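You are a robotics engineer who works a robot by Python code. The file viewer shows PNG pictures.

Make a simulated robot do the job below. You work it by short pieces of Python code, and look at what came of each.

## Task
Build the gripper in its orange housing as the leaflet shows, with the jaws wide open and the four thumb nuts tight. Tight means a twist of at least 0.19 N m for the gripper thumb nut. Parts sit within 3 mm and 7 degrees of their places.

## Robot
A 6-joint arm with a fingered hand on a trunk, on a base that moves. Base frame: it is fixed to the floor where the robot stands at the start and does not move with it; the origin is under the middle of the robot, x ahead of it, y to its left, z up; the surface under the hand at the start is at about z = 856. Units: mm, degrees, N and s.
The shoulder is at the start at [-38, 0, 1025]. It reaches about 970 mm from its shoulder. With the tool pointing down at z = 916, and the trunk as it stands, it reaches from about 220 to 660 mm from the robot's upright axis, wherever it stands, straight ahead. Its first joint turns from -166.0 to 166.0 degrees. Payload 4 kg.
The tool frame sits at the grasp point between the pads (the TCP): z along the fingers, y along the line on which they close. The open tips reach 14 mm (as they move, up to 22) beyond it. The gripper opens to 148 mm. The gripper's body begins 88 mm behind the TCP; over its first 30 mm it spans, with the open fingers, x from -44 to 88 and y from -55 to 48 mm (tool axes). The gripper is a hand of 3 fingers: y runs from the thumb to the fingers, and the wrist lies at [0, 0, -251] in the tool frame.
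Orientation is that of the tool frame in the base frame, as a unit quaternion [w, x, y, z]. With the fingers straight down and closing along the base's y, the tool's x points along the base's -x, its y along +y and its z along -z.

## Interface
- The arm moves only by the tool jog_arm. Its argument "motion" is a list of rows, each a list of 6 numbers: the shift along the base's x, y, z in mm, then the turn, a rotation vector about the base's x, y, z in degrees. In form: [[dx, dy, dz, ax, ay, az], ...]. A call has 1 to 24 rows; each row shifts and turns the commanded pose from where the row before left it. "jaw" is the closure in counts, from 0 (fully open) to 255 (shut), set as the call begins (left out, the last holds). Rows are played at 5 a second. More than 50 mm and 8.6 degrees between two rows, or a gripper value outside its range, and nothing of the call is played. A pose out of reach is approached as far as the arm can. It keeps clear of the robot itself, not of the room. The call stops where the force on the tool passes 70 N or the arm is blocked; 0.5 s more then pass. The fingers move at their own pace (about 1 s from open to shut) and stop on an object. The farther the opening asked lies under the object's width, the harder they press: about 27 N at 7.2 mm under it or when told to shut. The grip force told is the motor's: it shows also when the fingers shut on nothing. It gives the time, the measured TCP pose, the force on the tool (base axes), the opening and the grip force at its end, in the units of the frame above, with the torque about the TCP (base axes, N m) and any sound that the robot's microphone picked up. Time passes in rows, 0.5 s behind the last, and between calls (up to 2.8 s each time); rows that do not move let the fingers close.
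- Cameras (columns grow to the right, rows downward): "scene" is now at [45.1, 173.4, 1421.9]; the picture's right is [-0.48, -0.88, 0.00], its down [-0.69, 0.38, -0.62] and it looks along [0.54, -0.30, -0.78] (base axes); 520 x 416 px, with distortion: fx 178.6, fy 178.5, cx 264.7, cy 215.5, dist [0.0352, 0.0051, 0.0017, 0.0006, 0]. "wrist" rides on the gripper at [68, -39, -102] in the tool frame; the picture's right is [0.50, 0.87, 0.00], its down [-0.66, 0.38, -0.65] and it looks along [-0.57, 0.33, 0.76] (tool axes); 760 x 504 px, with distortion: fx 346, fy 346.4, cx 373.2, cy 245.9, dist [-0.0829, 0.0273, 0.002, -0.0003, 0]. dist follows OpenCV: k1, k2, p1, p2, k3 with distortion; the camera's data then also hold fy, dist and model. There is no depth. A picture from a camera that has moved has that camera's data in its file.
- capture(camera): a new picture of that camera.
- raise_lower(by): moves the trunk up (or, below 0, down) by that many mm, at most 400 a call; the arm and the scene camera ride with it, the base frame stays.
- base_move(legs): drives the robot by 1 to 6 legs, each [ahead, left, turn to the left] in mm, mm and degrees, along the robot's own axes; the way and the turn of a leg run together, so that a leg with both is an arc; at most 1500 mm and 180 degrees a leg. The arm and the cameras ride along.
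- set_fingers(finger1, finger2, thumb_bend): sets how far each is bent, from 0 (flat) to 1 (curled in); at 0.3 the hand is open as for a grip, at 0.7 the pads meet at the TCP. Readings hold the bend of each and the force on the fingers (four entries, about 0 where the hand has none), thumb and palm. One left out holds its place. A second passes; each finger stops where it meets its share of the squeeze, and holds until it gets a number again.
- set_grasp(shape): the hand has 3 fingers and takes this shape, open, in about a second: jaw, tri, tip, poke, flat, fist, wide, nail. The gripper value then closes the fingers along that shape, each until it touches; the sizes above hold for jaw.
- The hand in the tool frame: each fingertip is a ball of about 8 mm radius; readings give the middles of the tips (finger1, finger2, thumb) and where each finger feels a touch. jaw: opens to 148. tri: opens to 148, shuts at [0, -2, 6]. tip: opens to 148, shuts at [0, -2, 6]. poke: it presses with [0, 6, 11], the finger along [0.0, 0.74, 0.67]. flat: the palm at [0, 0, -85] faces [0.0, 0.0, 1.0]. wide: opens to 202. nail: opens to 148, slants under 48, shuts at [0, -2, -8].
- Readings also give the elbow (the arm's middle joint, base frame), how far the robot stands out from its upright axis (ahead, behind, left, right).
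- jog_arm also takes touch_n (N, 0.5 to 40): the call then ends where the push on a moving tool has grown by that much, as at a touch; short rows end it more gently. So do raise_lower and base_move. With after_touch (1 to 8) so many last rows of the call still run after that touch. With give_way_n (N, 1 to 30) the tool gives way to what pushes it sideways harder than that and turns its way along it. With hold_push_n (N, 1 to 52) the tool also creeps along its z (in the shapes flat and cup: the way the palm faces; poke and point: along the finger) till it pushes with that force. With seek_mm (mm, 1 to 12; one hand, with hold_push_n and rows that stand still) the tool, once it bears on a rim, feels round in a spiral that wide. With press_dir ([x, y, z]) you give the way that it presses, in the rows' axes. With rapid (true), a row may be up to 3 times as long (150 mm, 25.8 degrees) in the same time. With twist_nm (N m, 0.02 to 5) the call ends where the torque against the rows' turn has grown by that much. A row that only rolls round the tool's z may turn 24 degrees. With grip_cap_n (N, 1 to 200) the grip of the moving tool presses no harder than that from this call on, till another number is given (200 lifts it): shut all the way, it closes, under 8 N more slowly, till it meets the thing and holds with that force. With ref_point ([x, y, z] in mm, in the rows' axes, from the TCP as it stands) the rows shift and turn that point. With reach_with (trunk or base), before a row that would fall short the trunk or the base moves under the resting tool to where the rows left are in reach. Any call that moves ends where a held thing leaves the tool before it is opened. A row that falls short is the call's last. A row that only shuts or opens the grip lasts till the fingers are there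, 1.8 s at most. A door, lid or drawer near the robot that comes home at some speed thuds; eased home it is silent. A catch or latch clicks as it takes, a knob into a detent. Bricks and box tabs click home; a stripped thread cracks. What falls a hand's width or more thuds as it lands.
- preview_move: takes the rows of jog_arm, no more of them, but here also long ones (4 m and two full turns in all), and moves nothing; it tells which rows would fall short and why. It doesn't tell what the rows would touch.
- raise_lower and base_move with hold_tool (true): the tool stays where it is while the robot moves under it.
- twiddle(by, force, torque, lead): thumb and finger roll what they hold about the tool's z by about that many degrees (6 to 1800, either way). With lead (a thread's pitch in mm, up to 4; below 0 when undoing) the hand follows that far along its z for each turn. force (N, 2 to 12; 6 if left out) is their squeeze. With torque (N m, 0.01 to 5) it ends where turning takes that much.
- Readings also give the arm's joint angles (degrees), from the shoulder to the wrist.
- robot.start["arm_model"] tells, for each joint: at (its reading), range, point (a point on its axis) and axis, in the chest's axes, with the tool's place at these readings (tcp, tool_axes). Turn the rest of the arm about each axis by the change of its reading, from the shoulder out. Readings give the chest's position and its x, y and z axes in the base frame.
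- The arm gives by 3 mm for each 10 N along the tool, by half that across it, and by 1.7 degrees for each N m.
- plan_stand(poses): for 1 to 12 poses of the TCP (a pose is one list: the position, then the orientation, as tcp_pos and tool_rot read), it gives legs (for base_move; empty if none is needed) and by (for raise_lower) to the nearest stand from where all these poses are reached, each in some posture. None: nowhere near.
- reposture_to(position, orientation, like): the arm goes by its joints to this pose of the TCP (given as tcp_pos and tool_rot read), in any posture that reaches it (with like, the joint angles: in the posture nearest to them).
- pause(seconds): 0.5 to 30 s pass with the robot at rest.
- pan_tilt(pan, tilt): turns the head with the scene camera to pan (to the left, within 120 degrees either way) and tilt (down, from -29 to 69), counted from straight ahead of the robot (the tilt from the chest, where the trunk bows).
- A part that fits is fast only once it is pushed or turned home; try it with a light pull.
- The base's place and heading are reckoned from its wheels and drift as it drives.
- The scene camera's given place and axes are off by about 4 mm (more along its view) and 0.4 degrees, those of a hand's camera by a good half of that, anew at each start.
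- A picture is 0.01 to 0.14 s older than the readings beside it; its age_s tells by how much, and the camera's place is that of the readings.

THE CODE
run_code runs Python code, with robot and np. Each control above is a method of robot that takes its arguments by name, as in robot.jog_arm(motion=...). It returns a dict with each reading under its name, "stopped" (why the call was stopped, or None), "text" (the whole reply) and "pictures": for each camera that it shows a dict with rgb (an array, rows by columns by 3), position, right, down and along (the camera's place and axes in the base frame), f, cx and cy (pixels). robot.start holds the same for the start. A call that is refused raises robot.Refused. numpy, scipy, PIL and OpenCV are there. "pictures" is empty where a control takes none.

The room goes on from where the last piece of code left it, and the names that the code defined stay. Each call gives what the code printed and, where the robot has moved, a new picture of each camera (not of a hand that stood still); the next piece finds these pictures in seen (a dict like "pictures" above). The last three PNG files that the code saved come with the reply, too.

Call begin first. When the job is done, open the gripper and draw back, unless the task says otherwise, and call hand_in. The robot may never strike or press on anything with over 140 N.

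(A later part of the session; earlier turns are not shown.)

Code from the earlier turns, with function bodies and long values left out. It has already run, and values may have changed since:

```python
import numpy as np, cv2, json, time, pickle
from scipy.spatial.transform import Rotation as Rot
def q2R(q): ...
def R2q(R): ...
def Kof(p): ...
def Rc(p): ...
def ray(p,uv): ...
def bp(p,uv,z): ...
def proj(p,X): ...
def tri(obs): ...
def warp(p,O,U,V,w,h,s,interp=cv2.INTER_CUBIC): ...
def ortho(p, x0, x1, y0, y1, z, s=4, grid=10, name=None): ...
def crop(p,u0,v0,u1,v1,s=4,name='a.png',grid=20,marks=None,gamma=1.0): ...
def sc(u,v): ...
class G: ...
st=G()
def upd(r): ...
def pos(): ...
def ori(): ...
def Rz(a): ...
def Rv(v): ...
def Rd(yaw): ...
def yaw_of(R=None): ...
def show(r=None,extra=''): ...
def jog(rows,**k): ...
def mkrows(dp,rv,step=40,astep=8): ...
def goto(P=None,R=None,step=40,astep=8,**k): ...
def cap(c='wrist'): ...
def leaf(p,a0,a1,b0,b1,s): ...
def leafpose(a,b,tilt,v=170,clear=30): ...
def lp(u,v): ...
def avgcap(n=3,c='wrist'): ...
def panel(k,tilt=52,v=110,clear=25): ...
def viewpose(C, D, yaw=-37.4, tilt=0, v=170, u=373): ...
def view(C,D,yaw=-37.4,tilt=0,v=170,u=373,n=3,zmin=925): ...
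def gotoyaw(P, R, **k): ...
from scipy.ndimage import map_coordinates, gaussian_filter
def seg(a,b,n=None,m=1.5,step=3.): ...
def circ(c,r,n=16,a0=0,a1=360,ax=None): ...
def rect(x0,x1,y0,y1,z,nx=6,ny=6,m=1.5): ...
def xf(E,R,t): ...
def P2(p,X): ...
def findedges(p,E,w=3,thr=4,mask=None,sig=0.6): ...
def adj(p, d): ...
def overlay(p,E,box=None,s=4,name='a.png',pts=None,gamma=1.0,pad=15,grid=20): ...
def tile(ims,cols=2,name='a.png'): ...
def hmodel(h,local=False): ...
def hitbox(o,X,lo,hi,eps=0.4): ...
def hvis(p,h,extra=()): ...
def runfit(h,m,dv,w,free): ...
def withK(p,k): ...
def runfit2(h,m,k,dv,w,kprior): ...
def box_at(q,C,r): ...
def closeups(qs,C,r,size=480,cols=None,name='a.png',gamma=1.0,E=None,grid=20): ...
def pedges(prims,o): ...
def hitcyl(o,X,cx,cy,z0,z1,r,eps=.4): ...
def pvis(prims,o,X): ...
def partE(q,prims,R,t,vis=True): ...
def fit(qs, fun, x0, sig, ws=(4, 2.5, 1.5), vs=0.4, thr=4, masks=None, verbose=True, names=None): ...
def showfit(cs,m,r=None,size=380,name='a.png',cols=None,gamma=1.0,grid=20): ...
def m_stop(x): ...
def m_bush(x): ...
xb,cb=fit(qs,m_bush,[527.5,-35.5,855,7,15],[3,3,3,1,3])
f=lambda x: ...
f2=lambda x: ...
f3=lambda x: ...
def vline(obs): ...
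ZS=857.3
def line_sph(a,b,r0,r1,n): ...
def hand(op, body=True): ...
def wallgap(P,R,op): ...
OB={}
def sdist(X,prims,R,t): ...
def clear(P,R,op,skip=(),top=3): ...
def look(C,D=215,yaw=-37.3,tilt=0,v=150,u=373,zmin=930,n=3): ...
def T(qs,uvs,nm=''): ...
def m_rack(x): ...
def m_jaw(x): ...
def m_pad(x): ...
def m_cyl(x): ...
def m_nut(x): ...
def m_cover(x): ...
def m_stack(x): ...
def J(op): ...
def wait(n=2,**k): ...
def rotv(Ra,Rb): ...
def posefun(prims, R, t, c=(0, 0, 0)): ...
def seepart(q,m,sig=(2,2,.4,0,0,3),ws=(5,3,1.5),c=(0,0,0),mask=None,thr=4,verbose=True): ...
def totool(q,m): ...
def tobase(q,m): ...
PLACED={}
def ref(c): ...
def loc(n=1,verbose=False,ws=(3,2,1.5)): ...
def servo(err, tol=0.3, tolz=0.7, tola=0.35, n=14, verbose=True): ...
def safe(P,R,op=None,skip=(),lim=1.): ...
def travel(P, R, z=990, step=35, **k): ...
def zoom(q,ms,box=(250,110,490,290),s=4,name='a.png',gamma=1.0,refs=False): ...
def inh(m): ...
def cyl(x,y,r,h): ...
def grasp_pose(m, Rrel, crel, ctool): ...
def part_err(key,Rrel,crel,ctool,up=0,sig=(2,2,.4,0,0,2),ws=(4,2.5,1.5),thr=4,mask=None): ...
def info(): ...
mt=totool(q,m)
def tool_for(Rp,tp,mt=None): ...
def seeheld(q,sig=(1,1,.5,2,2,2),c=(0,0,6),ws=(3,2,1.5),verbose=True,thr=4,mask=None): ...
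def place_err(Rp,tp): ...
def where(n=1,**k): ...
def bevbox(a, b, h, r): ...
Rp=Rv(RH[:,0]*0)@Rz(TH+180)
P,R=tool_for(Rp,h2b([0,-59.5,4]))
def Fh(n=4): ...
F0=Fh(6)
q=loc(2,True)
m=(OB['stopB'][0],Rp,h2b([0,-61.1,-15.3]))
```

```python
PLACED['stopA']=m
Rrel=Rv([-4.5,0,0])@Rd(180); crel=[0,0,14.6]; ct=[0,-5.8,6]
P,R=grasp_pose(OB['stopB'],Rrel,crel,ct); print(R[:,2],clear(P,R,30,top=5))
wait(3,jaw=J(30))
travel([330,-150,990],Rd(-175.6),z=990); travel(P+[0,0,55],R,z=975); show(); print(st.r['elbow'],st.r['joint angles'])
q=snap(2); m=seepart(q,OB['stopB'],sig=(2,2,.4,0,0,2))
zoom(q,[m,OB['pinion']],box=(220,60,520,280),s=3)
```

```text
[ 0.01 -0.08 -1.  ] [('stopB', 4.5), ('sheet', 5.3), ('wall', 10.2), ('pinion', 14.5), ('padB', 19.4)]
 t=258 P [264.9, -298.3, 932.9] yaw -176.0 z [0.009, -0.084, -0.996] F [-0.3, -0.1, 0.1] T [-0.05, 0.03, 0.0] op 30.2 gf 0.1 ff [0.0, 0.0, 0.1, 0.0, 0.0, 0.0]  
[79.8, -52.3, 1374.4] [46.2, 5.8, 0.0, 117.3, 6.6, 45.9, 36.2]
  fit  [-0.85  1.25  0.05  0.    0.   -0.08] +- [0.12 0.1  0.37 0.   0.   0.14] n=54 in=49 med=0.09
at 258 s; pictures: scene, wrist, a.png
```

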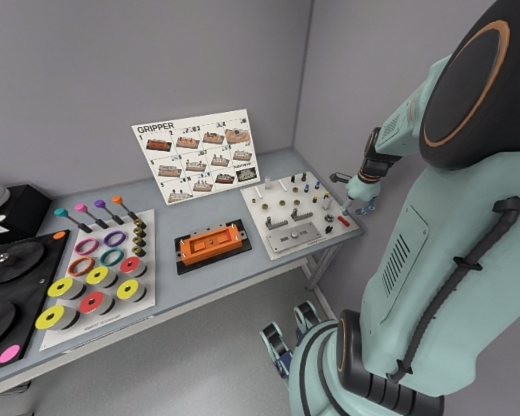

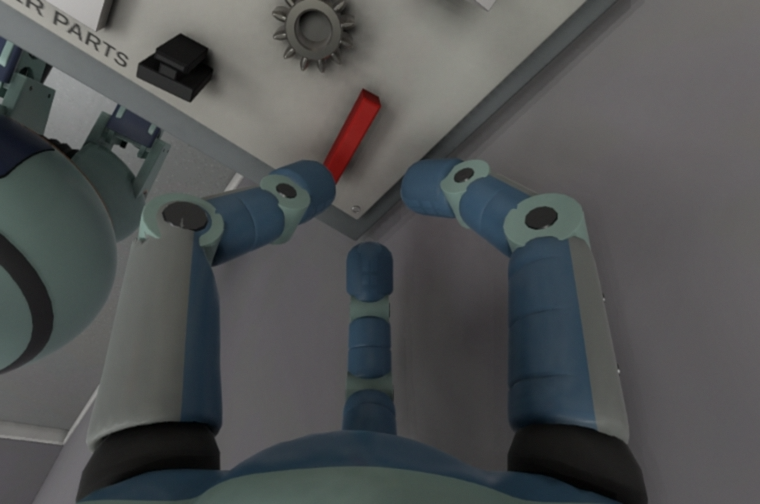

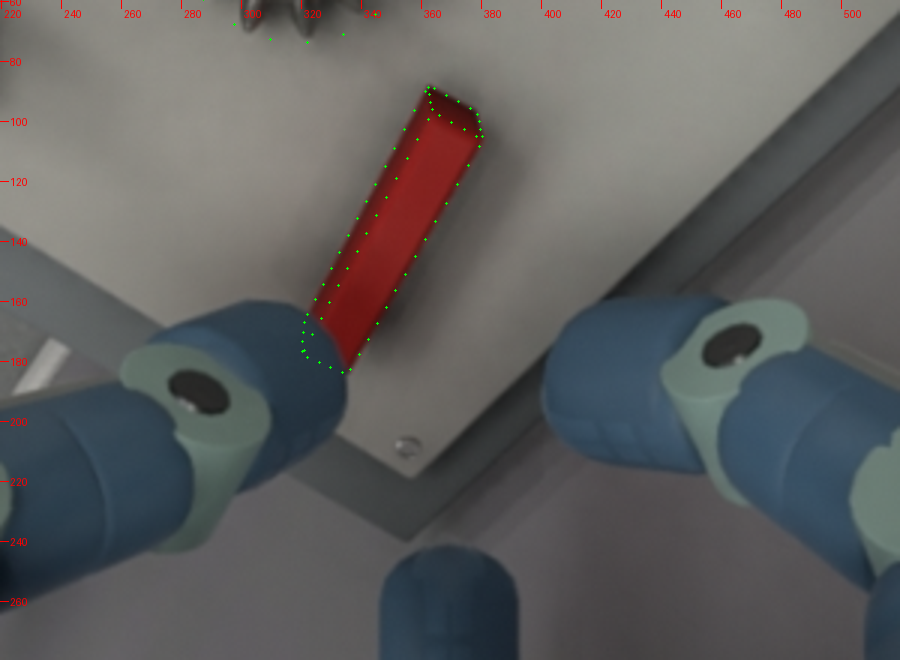

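```python
lib12=r'''
def descend(key,Rrel,crel,ct,ups=(20,8,0),**k):
    for up in ups:
        err=part_err(key,Rrel,crel,ct,up=up,**k); dp,rv=err()
        if np.linalg.norm(st.m[2]-OB[key][2])>3.5: raise RuntimeError('part not where expected')
        r=jog(mkrows(dp,rv,4,2),touch_n=2)
        if r['stopped']: show(); info(); raise RuntimeError('touched')
    return servo(err,tol=.5,tolz=.5,tola=.6)
def grip(cap=6,n=5):
    wait(1,jaw=255,grip_cap_n=cap); wait(n); show(); info()
'''
open('lib12.py','w').write(lib12); exec(lib12)
descend('stopB',Rrel,crel,ct); m0=st.m; print(totool(st.q,m0)[2])
grip(5)
q=snap(2); m=seepart(q,m0,sig=(2,2,.4,5,2,3),c=(0,0,6)); mt=totool(q,m); print(mt[2],inh(m))
st.held=mt; SB=OB.pop('stopB')
jog([[0,0,3]]*3+[[0,1,8]]*4); show(); info()
q2=snap(2); m2=seeheld(q2); print(st.held[2],inh(m2))
tile([zoom(q,[m],box=(280,130,470,290),s=4,name=None,gamma=.7),zoom(q2,[m2],box=(280,130,470,290),s=4,name=None,gamma=.7)])
```

```text
servo [1.47, 0.95, 0.91, 0.43, 0.4, 0.58, 0.51, 0.15] left [-0.11 -0.1  -0.22 -0.29  0.23 -0.07]
[-0.2  -6.77 20.82]
 t=268 P [263.8, -298.0, 878.8] yaw -175.8 z [0.009, -0.072, -0.997] F [0.5, 0.4, 0.3] T [0.04, 0.0, 0.0] op 7.4 gf 5.4 ff [0.0, 5.0, 0.0, 0.0, 5.7, 0.0]  
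   tips [[7.1, 5.9, 5.9], [-6.3, 5.2, 5.9], [0.3, -15.9, 5.6]] touch [None, [-3.2, 2.8, 7.5], [-0.5, -11.1, 6.9]] op 7.4 gf 5.4 ff [0.0, 5.0, 0.0, 0.0, 5.7, 0.0] F [-0.08, -0.12, 0.13]
  fit  [-0.25  0.43  0.43  1.57  0.5   0.19] +- [0.22 0.14 0.35 0.45 0.41 0.18] n=40 in=27 med=0.24
[-0.34 -7.35 20.35] h [ -75.96 -491.22  -44.06] yaw 11.70 tilt [ 0.7  -1.49]
 t=270 P [263.2, -293.6, 920.7] yaw -175.6 z [0.011, -0.074, -0.997] F [0.9, 0.3, -0.9] T [0.0, 0.0, -0.03] op 7.4 gf 4.6 ff [0.0, 5.2, 0.1, 0.1, 5.5, 0.0]  
   tips [[7.1, 5.9, 5.9], [-6.3, 5.2, 5.9], [0.3, -15.9, 5.6]] touch [None, [-3.2, 2.0, 6.9], [-0.2, -11.4, 7.6]] op 7.4 gf 4.6 ff [0.0, 5.2, 0.1, 0.1, 5.5, 0.0] F [0.9, 0.3, -0.9]
  fit  [ 0.46  0.21  0.55 -0.46 -0.09  0.05] +- [0.18 0.14 0.36 0.56 0.56 0.22] n=32 in=26 med=0.13
[ 0.14 -7.44 19.79] h [ -77.22 -486.6    -2.19] yaw 11.88 tilt [ 0.51 -0.99]
at 270 s; pictures: scene, wrist, a.png
```

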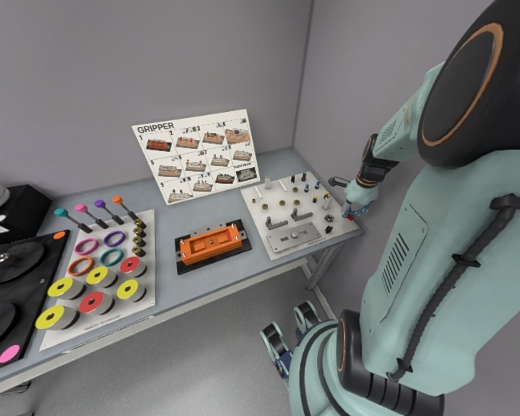

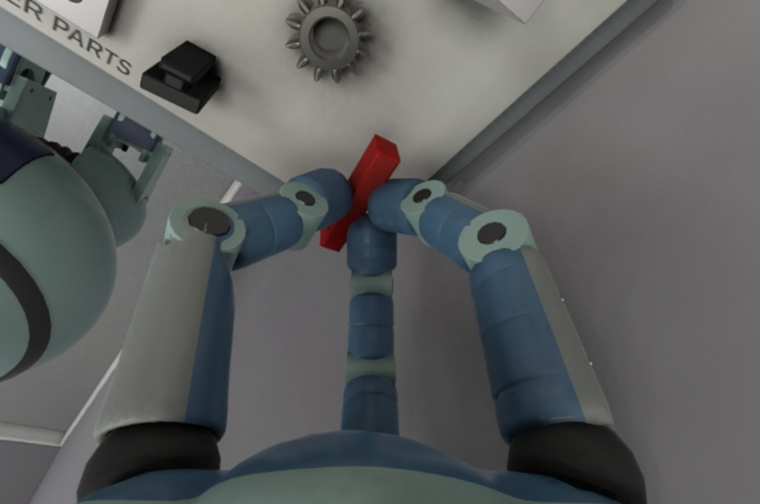

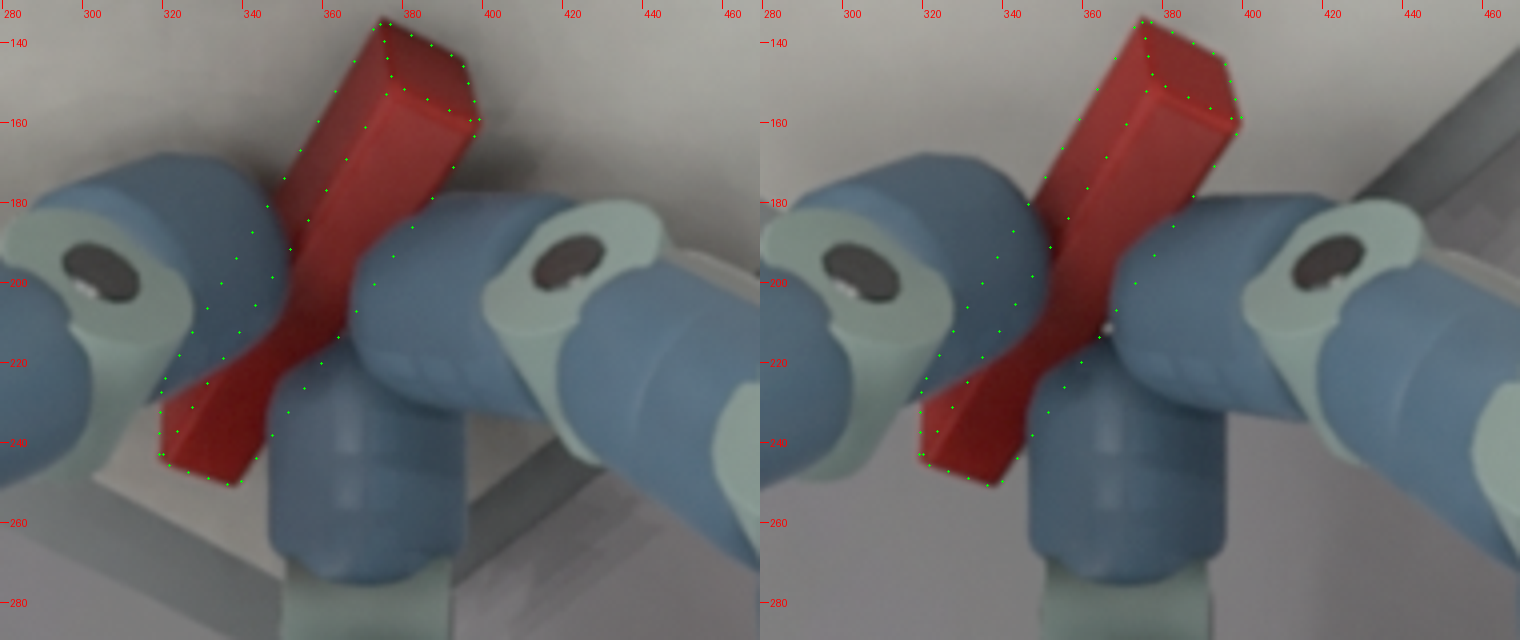

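```python
st.held=(mt[0],Rv([.0,0,0])@mt[1],mt[2])
Rp=Rz(TH)
P,R=tool_for(Rp,h2b([0,59.7,25])); print(yaw_of(R),clear(P-[0,0,29],R,14))
travel(P,R,z=985)
P,R=tool_for(Rp,h2b([0,59.7,4])); goto(P,R,step=4,touch_n=2); show()
e=servo(place_err(Rp,h2b([0,59.7,3])),tol=.45); q,m=where()
r=jog([[0,0,-1]]*8,touch_n=1.5); show(); info(); q,m=where(2)
zoom(q,[m],box=(280,120,470,290),s=4,gamma=.7)
```

```text
172.5313378327063 [('housing', 1.5), ('studs', 11.6), ('sheet', 46.9)]
 t=277 P [409.7, 236.9, 926.8] yaw 172.9 z [-0.007, -0.106, -0.994] F [-0.6, -0.1, -0.6] T [-0.01, -0.01, 0.0] op 7.3 gf 5.4 ff [0.1, 0.0, 0.0, 0.0, 4.8, 0.1]  
  servo [1.73, 0.56, 0.91, 0.8, 0.77, 0.11] left [ 0.03 -0.11 -0.22 -0.21  0.17 -0.18]
   held by arm h [-0.01 59.89  3.24] yaw 0.17 tilt [-0.14 -0.23] (196, 168, 0.1744107123280763)
   held as seen h [ 0.8  60.39  3.5 ] yaw 0.69 tilt [-0.88 -3.27]
 t=282 P [408.4, 241.0, 917.9] yaw 172.9 z [-0.0, -0.098, -0.995] F [0.0, 1.0, 1.3] T [-0.01, -0.01, -0.03] op 7.4 gf 4.9 ff [0.0, 0.0, 0.1, 0.0, 5.4, 0.1]  
   tips [[5.8, 4.8, 5.3], [-5.9, 3.8, 5.9], [0.3, -15.9, 5.6]] touch [None, None, [1.0, -10.7, 7.8]] op 7.4 gf 4.9 ff [0.0, 0.0, 0.1, 0.0, 5.4, 0.1] F [0.0, 1.0, 1.3]
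   held by arm h [-0.28 60.91 -4.6 ] yaw 0.18 tilt [-0.07 -0.18] (189, 156, 0.15393520715236836)
   held as seen h [-0.03 60.25 -4.9 ] yaw -0.01 tilt [0.23 1.01]
at 282 s; pictures: scene, wrist, a.png
```

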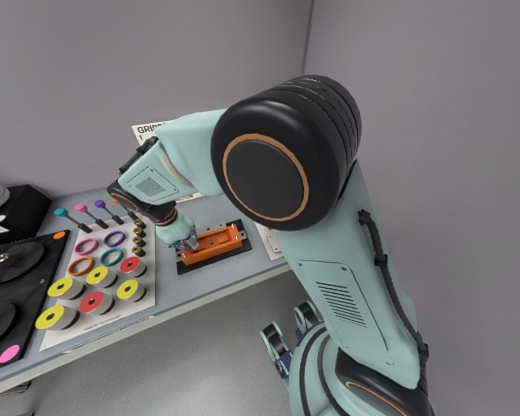

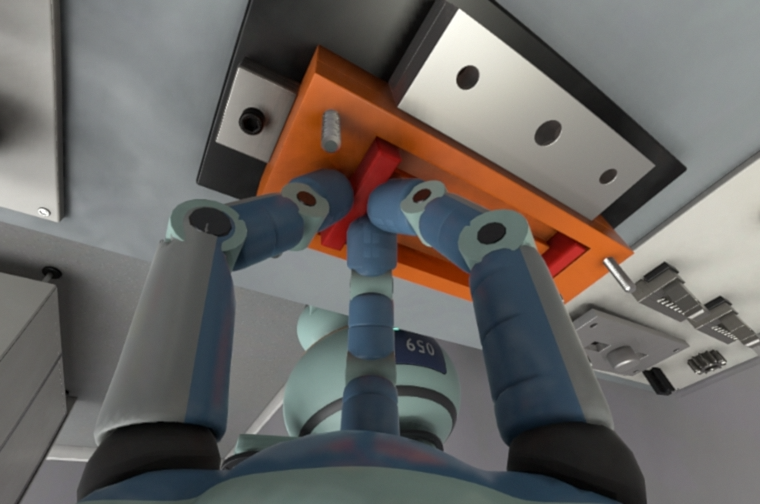

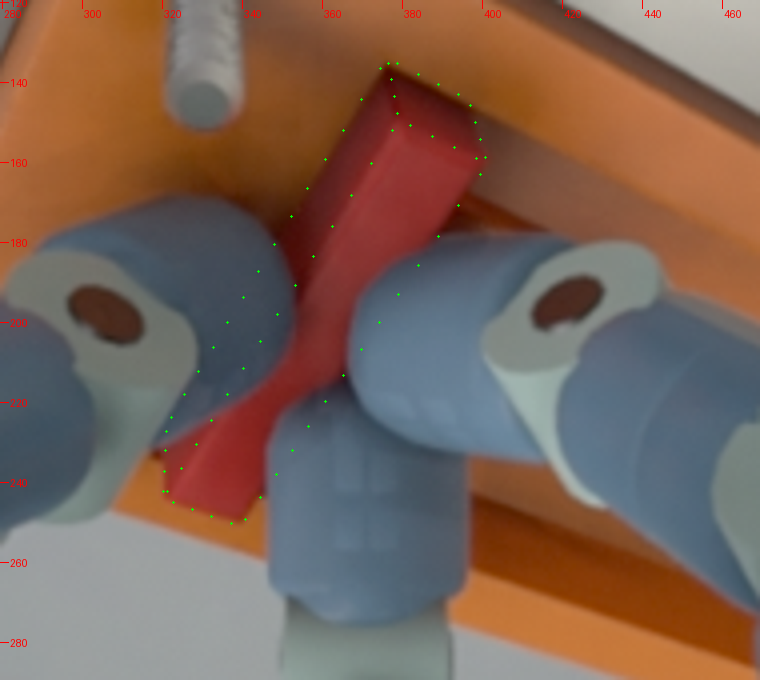

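```python
print(Fh()); e=servo(place_err(Rp,h2b([0,61.4,-4.0])),tol=.3,tolz=.5); print(Fh())
r=wait(3,jaw=J(24)); show(); st.held=None
jog([[0,0,6]]*4); wait(2,jaw=J(60)); q=loc(2,True)
m=(SB[0],Rp,h2b([0,61.1,-15.3]))
zoom(q,[m],box=(280,90,470,260),s=4,gamma=.7)
```

```text
[-0.29  0.08  0.17]
  servo [0.64, 0.87, 0.07, 0.08, 0.38, 0.34, 0.82, 0.82, 0.15] left [-0.1  -0.11 -0.4  -0.16  0.1  -0.16]
[ 0.25 -0.19 -0.22]
 t=288 P [409.0, 241.4, 919.3] yaw 172.7 z [-0.0, -0.1, -0.995] F [-0.1, -0.5, 0.1] T [-0.01, 0.01, 0.01] op 24.2 gf 0.0 ff [0.0, 0.1, 0.0, 0.0, 0.0, 0.1]  
  loc n=210 in=186 med=0.17 d [-0.02  0.03 -0.03 -0.4  -0.62  0.69] P_h [ 0.74 55.87 40.73] yaw_h 180.02 z [-0.0052, -0.1054, -0.9944]
at 291 s; pictures: scene, wrist, a.png
```

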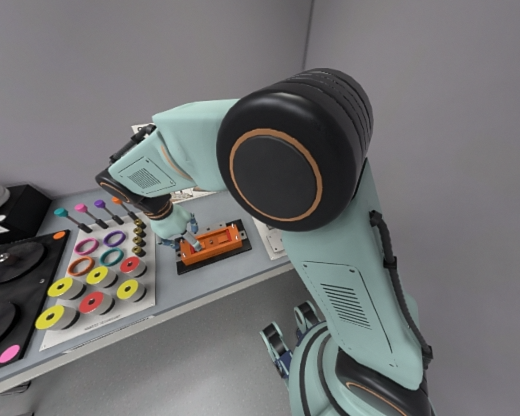

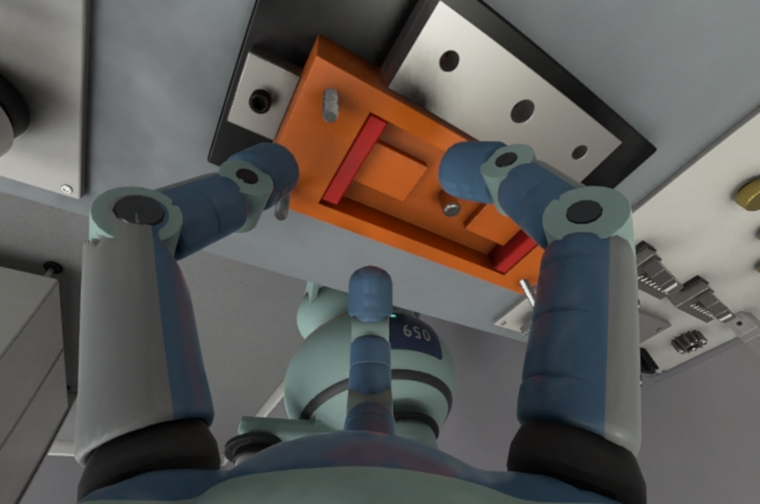

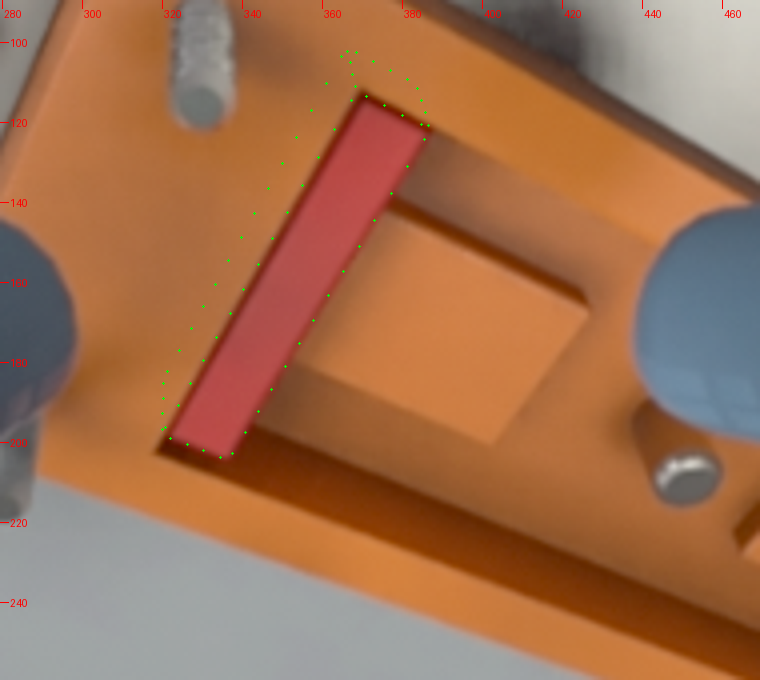

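```python
PLACED['stopB']=m
mb=([('c',0,0,0.3,13.2,7,(24,24,6)),('e',circ([0,0,13.9],5.3,16))],np.eye(3),np.array([xb[0],xb[1],ZS])); OB['bush']=mb
for yaw in (TH,TH-60,TH-120,TH-180,TH+60):
    print(yaw,clear(mb[2]+[0,0,17],Rd(yaw),24,skip=('bush','sheet')),[clear(h2b([0,0,z]),Rd(yaw),14,top=1) for z in (10,7,4)])
yaw=TH; Rrel=Rd(yaw); crel=[0,0,11]; ct=[0,0,6]
P,R=grasp_pose(mb,Rrel,crel,ct)
wait(1,jaw=J(24)); travel(P+[0,0,40],R,z=985); show()
q=snap(2); m=seepart(q,mb,sig=(2,2,.3,0,0,0))
zoom(q,[m],box=(300,90,440,230),s=5)
```

```text
-7.336 [('bar1', 0.4), ('nut1', 27.6), ('jawA', 45.3)] [[('housing', 3.1)], [('housing', 0.9)], [('housing', -1.7)]]
-67.336 [('nut1', 7.3), ('bar1', 8.9), ('jawA', 33.4)] [[('housing', 3.1)], [('housing', 0.9)], [('housing', -1.7)]]
-127.336 [('bar1', 0.4), ('nut1', 27.6), ('jawA', 45.3)] [[('housing', 3.1)], [('housing', 0.9)], [('housing', -1.7)]]
-187.336 [('nut1', 7.3), ('bar1', 8.9), ('jawA', 33.4)] [[('housing', 3.1)], [('housing', 0.9)], [('housing', -1.7)]]
52.664 [('nut1', 7.3), ('bar1', 8.9), ('jawA', 33.4)] [[('housing', 3.1)], [('housing', 0.9)], [('housing', -1.7)]]
 t=300 P [528.4, -36.1, 911.0] yaw -7.8 z [0.004, -0.004, -1.0] F [-0.1, -1.5, 0.2] T [-0.03, 0.02, -0.02] op 22.4 gf 0.1 ff [0.1, 0.1, 0.0, 0.0, 0.0, 0.0]  
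  fit  [0.9  0.2  0.08 0.   0.   0.  ] +- [0.15 0.08 0.28 0.   0.   0.  ] n=44 in=31 med=0.24
at 300 s; pictures: scene, wrist, a.png
```

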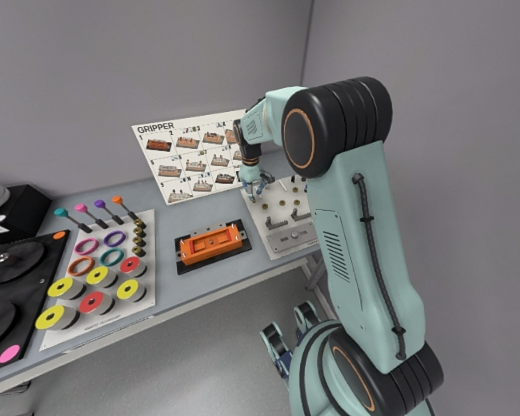

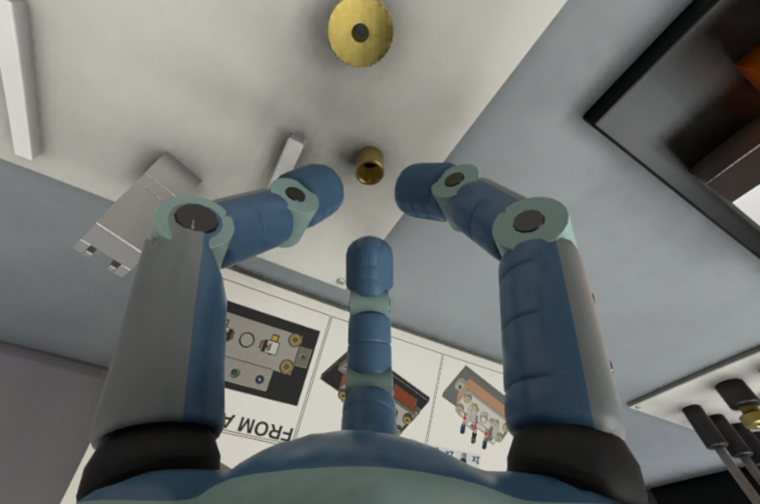

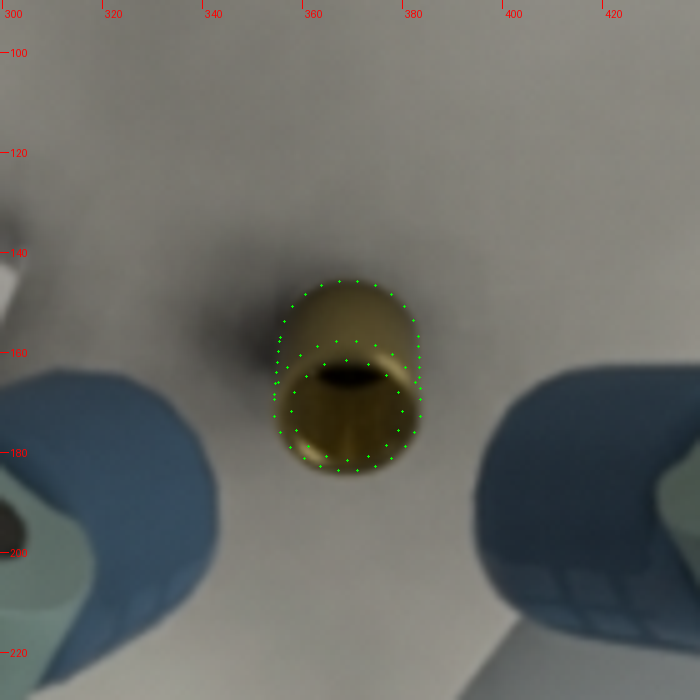

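```python
mb=([('c',0,0,0.3,13.8,7,(24,24,6))],np.eye(3),mb[2]); OB['bush']=mb
Rrel=Rd(TH-60); crel=[0,0,11.5]
P,R=grasp_pose(mb,Rrel,crel,ct); goto(P+[0,0,35],R); wait(1)
descend('bush',Rrel,crel,ct,sig=(2,2,.3,0,0,0)); m0=st.m; q0=st.q; print(totool(st.q,m0)[2])
grip(5)
q=snap(2); m=seepart(q,m0,sig=(2,2,.2,3,3,0),c=(0,0,6)); mt=totool(q,m); print(mt[2],inh(m))
st.held=mt; OB.pop('bush')
jog([[0,0,3]]*3+[[0,0,8]]*4); show(); info()
q2=snap(2); m2=seeheld(q2,sig=(1,1,.2,3,3,0)); print(st.held[2],inh(m2))
tile([zoom(qq,[mm],box=(320,150,420,250),s=5,name=None,gamma=.7) for qq,mm in ((q0,m0),(q,m),(q2,m2))],3)
```

```text
servo [0.61, 0.78, 0.75, 0.42] left [-0.22  0.36 -0.41 -0.2  -0.06  0.18]
[ 0.35 -0.08 17.91]
 t=309 P [527.3, -38.4, 875.1] yaw -67.6 z [-0.002, 0.004, -1.0] F [-0.7, -0.6, -0.2] T [-0.01, 0.0, 0.0] op 9.2 gf 5.3 ff [5.0, 4.8, 0.1, 0.0, 4.8, 0.1]  
   tips [[10.7, 6.0, 5.5], [-10.7, 5.4, 5.6], [0.3, -13.1, 6.0]] touch [[5.8, 3.4, 5.3], [-6.2, 3.5, 6.4], [-0.8, -6.7, 5.7]] op 9.2 gf 5.3 ff [5.0, 4.8, 0.1, 0.0, 4.8, 0.1] F [-0.16, -0.01, -0.09]
Traceback (most recent call last):
  File "code54", line 7, in <module>
    q=snap(2); m=seepart(q,m0,sig=(2,2,.2,3,3,0),c=(0,0,6)); mt=totool(q,m); print(mt[2],inh(m))
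                 ~~~~~~~^^^^^^^^^^^^^^^^^^^^^^^^^^^^^^^^^^^
ValueError: need at least one array to concatenate
at 309 s; pictures: scene, wrist
```

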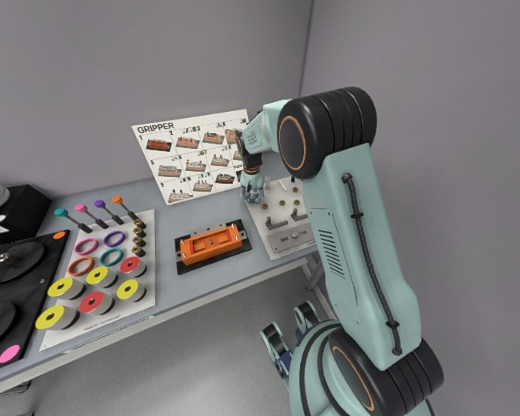

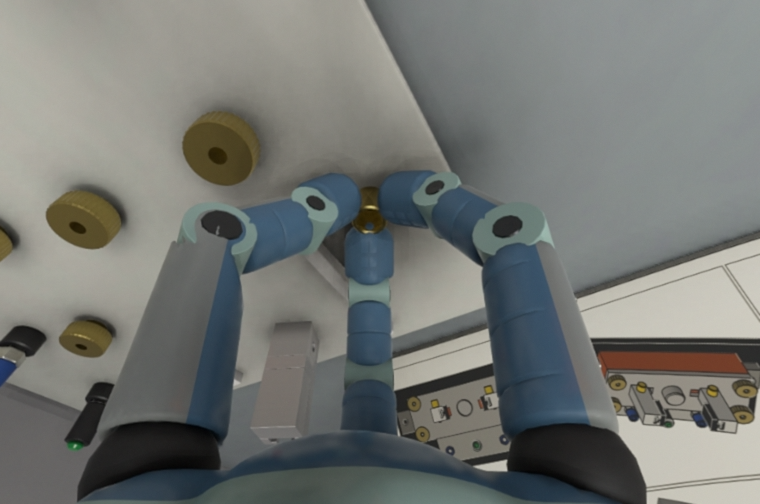

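```python
lib13=r'''
def tight(q,k=3):
    rgb=gaussian_filter(q['rgb'].astype(float),(.7,.7,0)); r,g,b=rgb[...,0],rgb[...,1],rgb[...,2]
    m=((b>r*1.3+4)&(b>g*1.02))|((g>r*1.12+3)&(g>=b*.98))
    m=cv2.morphologyEx(m.astype(np.uint8),cv2.MORPH_OPEN,np.ones((3,3),np.uint8))
    return cv2.dilate(m,np.ones((k,k),np.uint8))>0
'''
open('lib13.py','w').write(lib13); exec(lib13)
m=seepart(q,m0,sig=(2,2,.2,3,3,0),c=(0,0,6),mask=tight(q),ws=(3,2,1.5)); mt=totool(q,m); print(mt[2],inh(m))
st.held=mt; OB.pop('bush')
jog([[0,0,3]]*3+[[0,0,8]]*4); show(); info()
q2=snap(2); m2=seeheld(q2,sig=(1,1,.2,3,3,0),mask=tight(q2)); print(st.held[2],inh(m2))
tile([zoom(qq,[mm],box=(330,165,410,245),s=6,name=None,gamma=.7) for qq,mm in ((q0,m0),(q,m),(q2,m2))],3)
```

```text
fit  [ 0.76 -0.82 -0.04  1.22  0.97  0.  ] +- [0.14 0.15 0.19 1.3  1.1  0.  ] n=18 in=12 med=0.23
[-0.45  0.32 17.84] h [ 154.79 -205.4   -45.35] yaw 7.34 tilt [ 1.12 -1.08]
 t=311 P [527.5, -38.1, 915.2] yaw -67.6 z [-0.002, 0.004, -1.0] F [-0.1, -0.5, 0.4] T [0.01, -0.01, 0.01] op 9.2 gf 4.9 ff [4.5, 4.9, 0.0, 0.0, 4.7, 0.1]  
   tips [[11.3, 7.0, 5.9], [-10.7, 5.4, 5.6], [0.1, -12.1, 5.6]] touch [[6.0, 3.7, 5.6], [-6.1, 4.7, 5.5], [-0.1, -6.1, 6.0]] op 9.2 gf 4.9 ff [4.5, 4.9, 0.0, 0.0, 4.7, 0.1] F [-0.1, -0.5, 0.4]
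  fit  [ 0.27  0.04  0.01 -0.41 -0.29  0.  ] +- [0.13 0.15 0.19 1.09 0.92 0.  ] n=15 in=15 med=0.06
[-0.57  0.59 17.83] h [ 155.04 -205.43   -5.06] yaw 7.32 tilt [ 0.75 -0.72]
at 311 s; pictures: scene, wrist, a.png
```

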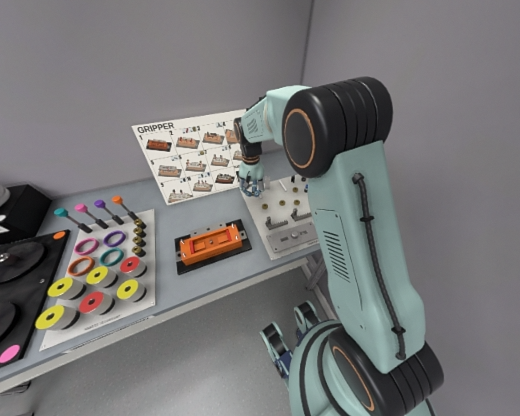

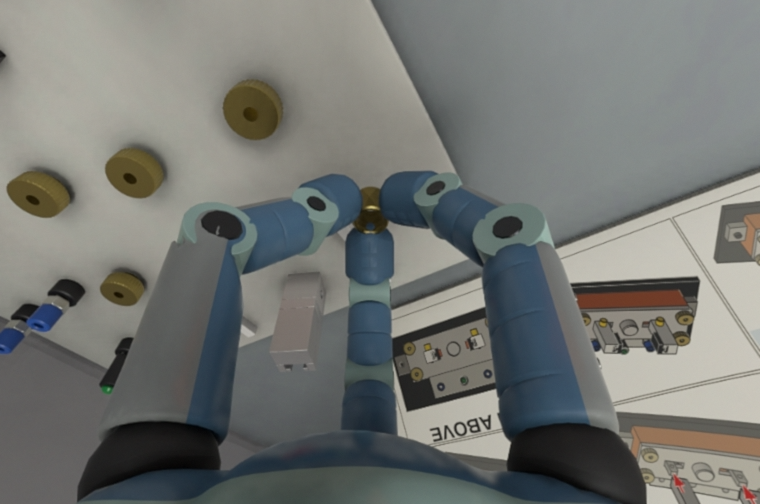

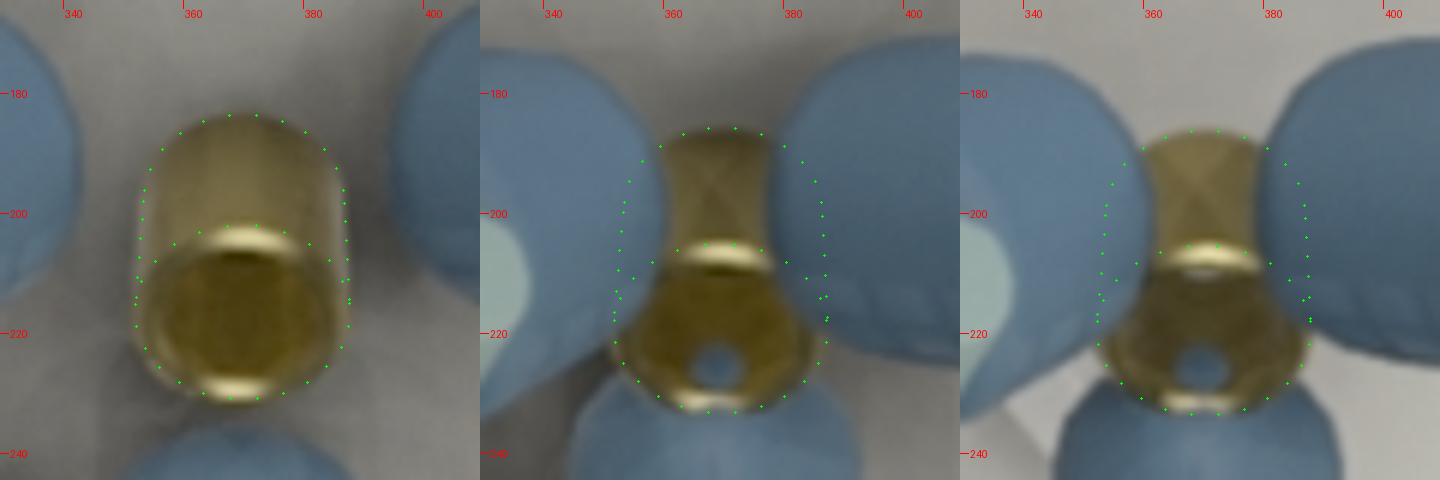

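```python
st.held=(mb[0],Rd(0).T@np.eye(3),np.array([-.5,.5,17.85]))
Rp=Rz(TH-60)
P,R=tool_for(Rp,h2b([0,0,20])); travel(P,R,z=985)
q=loc(2,True)
AX=([('c',0,0,-15.6,-1.1,4.6,(16,16,10))],RH,OH.copy())
a=seepart(q,AX,sig=(1,1,0,0,0,0),mask=tight(q,5),ws=(2,1.5)); print(inh(a))
z1=zoom(q,[a],box=(330,140,410,240),s=6,name=None,gamma=.7)
P,R=tool_for(Rp,h2b([0,0,3])); goto(P,R,step=4,touch_n=2)
e=servo(place_err(Rp,h2b([0,-.1,1.2])),tol=.25,tolz=.6); q,m=where(sig=(1,1,.2,1,1,0),mask=tight(st.q))
z2=zoom(q,[m,AX],box=(330,140,410,240),s=6,name=None,gamma=.7)
r=jog([[0,0,-1]]*7,touch_n=1.5); show(); info(); q,m=where(sig=(1,1,.2,1,1,0),mask=tight(st.q))
tile([z1,z2,zoom(q,[m,AX],box=(330,140,410,240),s=6,name=None,gamma=.7)],3)
```

```text
loc n=175 in=155 med=0.14 d [ 0.05 -0.02 -0.06 -0.56  0.42 -0.24] P_h [-2.75 -1.9  38.5 ] yaw_h -59.68 z [0.0016, -0.0013, -1.0]
  fit  [-0.1   0.09  0.    0.    0.    0.  ] +- [0.1  0.08 0.   0.   0.   0.  ] n=41 in=24 med=0.42
h [-0.11  0.07  0.  ] yaw 0.00 tilt [0. 0.]
  servo [1.18, 0.61, 0.66, 0.63, 0.61, 0.57, 0.78, 0.46, 0.55, 0.54, 0.52, 0.22] left [-0.22  0.02  0.94  0.08  0.13 -0.27]
   held by arm h [ 0.27 -0.11  0.26] yaw -59.73 tilt [-0.14  0.07] (166, 146, 0.15171997847761337)
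   held as seen h [0.42 0.01 0.28] yaw -59.73 tilt [ 0.74 -0.46]
 t=325 P [400.8, 184.5, 914.7] yaw -67.2 z [0.002, -0.001, -1.0] F [0.4, 0.0, 1.2] T [0.02, 0.0, 0.03] op 8.5 gf 4.8 ff [4.9, 4.5, 0.0, 0.1, 4.4, 0.0]  
   tips [[10.7, 6.5, 5.9], [-10.8, 6.5, 6.5], [0.1, -12.1, 5.6]] touch [[5.8, 2.5, 5.8], [-5.8, 4.3, 5.7], [-0.2, -5.6, 5.9]] op 8.5 gf 4.8 ff [4.9, 4.5, 0.0, 0.1, 4.4, 0.0] F [0.4, 0.0, 1.2]
   held by arm h [ 0.18 -0.22 -6.08] yaw -59.72 tilt [-0.1   0.05] (165, 147, 0.12373103318065139)
   held as seen h [ 0.38 -0.11 -6.05] yaw -59.72 tilt [ 1.14 -0.76]
at 325 s; pictures: scene, wrist, a.png
```

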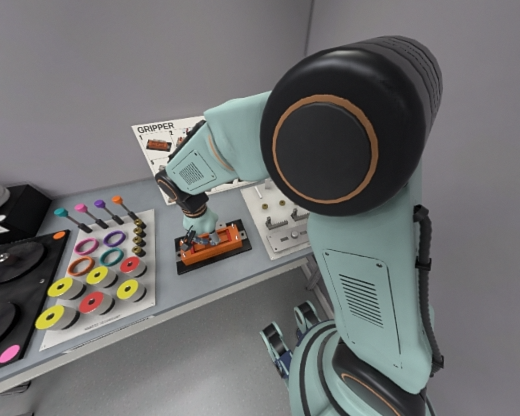

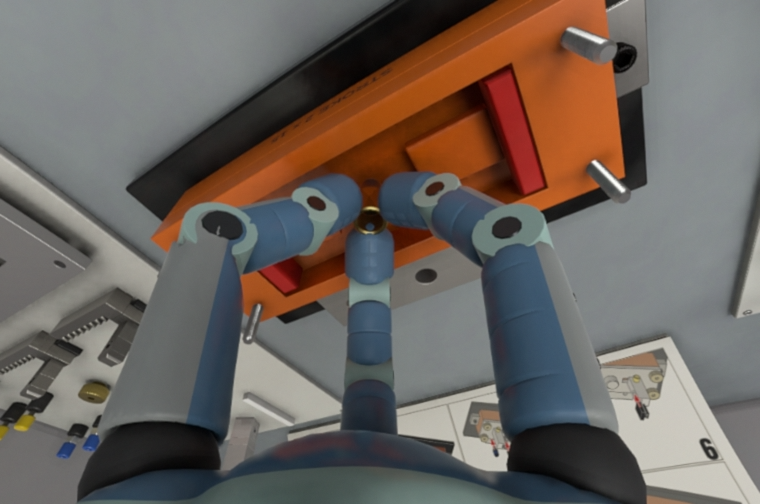

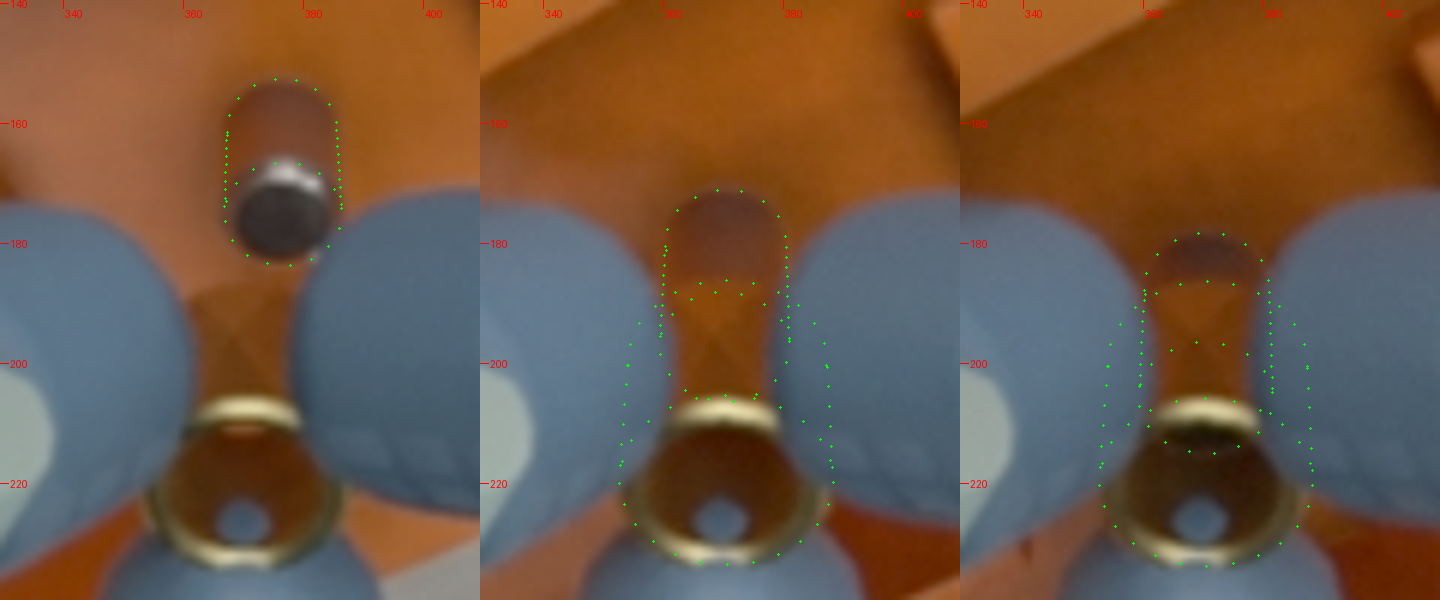

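```python
r=jog([[0,0,-1]]*2,touch_n=1.5); show()
wait(3,jaw=J(19)); show(); st.held=None
jog([[0,0,6]]*4); wait(2,jaw=J(50)); q=loc(2,True)
m=(mb[0],np.eye(3),h2b([0,0,-15.6]))
tile([zoom(q,[],box=(330,130,410,230),s=6,name=None,gamma=.7),zoom(q,[m],box=(330,130,410,230),s=6,name=None,gamma=.7)])
```

```text
t=325 P [400.0, 184.4, 910.8] yaw -67.2 z [0.002, -0.001, -1.0] F [1.5, 2.0, 0.5] T [0.03, 0.0, 0.02] op 8.5 gf 4.7 ff [5.3, 5.1, 0.0, 0.0, 4.2, 0.0]  
 t=327 P [399.6, 184.1, 910.7] yaw -67.2 z [0.002, -0.001, -1.0] F [0.0, -0.5, 0.0] T [0.02, 0.03, -0.02] op 18.9 gf 0.0 ff [0.1, 0.1, 0.0, 0.0, 0.0, 0.0]  
  loc n=177 in=154 med=0.10 d [ 0.02  0.01  0.05 -0.14  0.18 -0.9 ] P_h [-0.83 -0.3  33.68] yaw_h -59.72 z [0.0022, -0.0006, -1.0]
at 329 s; pictures: scene, wrist, a.png
```

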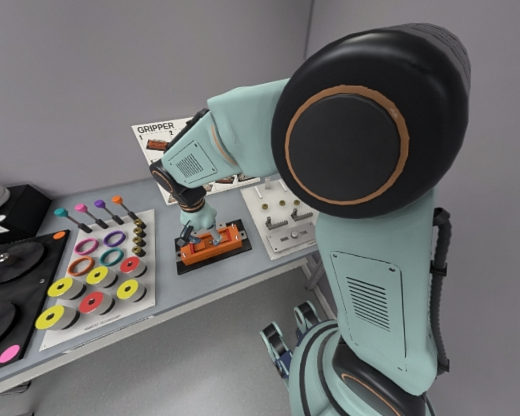

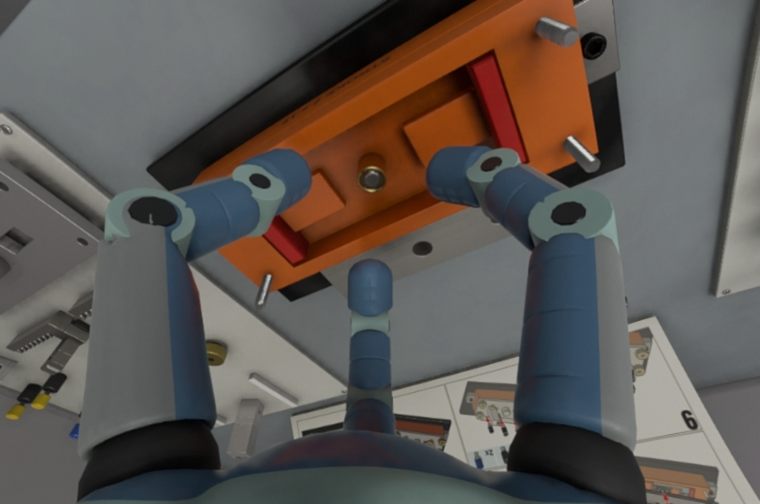

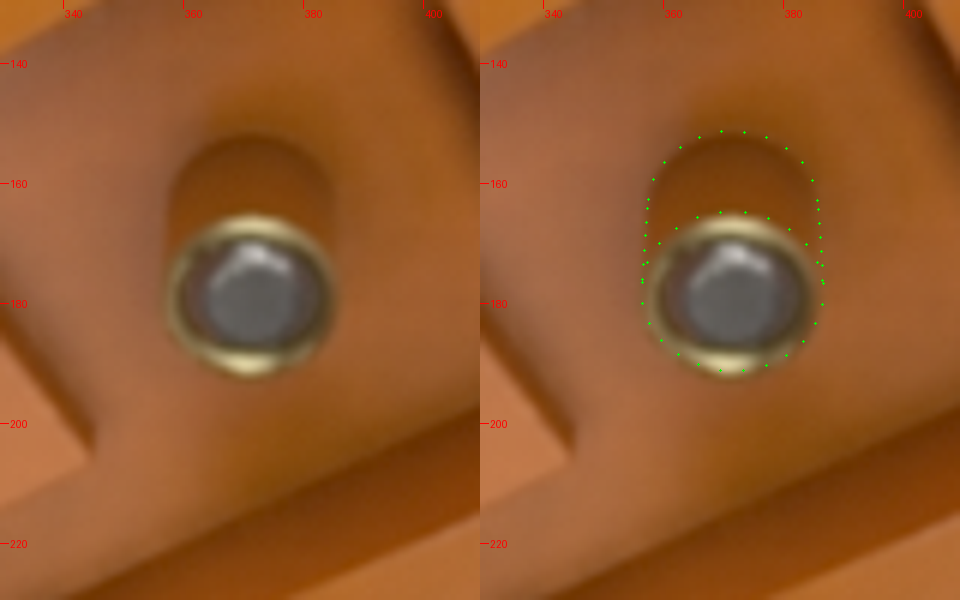

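```python
PLACED['bush']=m
Rrel=Rd(0); crel=[0,0,31]; ct=[0,-1.5,6]
for k in ('rack1','rack2'):
    P,R=grasp_pose(OB[k],Rrel,crel,ct); print(k,clear(P,R,24,top=4))
P,R=grasp_pose((None,RH,h2b([0,47,-15.6])),Rrel,crel,ct); print(clear(P,R,24))
P,R=grasp_pose(OB['rack1'],Rrel,crel,ct)
wait(1,jaw=J(26)); travel(P+[0,0,45],R,z=985); show()
q=snap(2); m=seepart(q,OB['rack1'],sig=(2,2,.4,0,0,2))
zoom(q,[m],box=(220,20,500,260),s=4,gamma=.8)
```

```text
rack1 [('rack1', 4.6), ('sheet', 23.2), ('cover', 29.0), ('rack2', 48.8)]
rack2 [('rack2', 4.6), ('sheet', 23.3), ('rack1', 25.1), ('cover', 28.0)]
[('studs', 7.4), ('housing', 9.3), ('sheet', 52.8)]
 t=335 P [393.0, -31.3, 940.5] yaw -7.5 z [-0.002, -0.004, -1.0] F [-0.2, 0.2, 0.5] T [-0.01, 0.0, 0.03] op 27.4 gf 0.1 ff [0.1, 0.1, 0.0, 0.0, 0.0, 0.0]  
  fit  [ 1.1  -0.99 -0.55  0.    0.   -0.06] +- [0.09 0.05 0.23 0.   0.   0.1 ] n=84 in=60 med=0.24
at 335 s; pictures: scene, wrist, a.png
```

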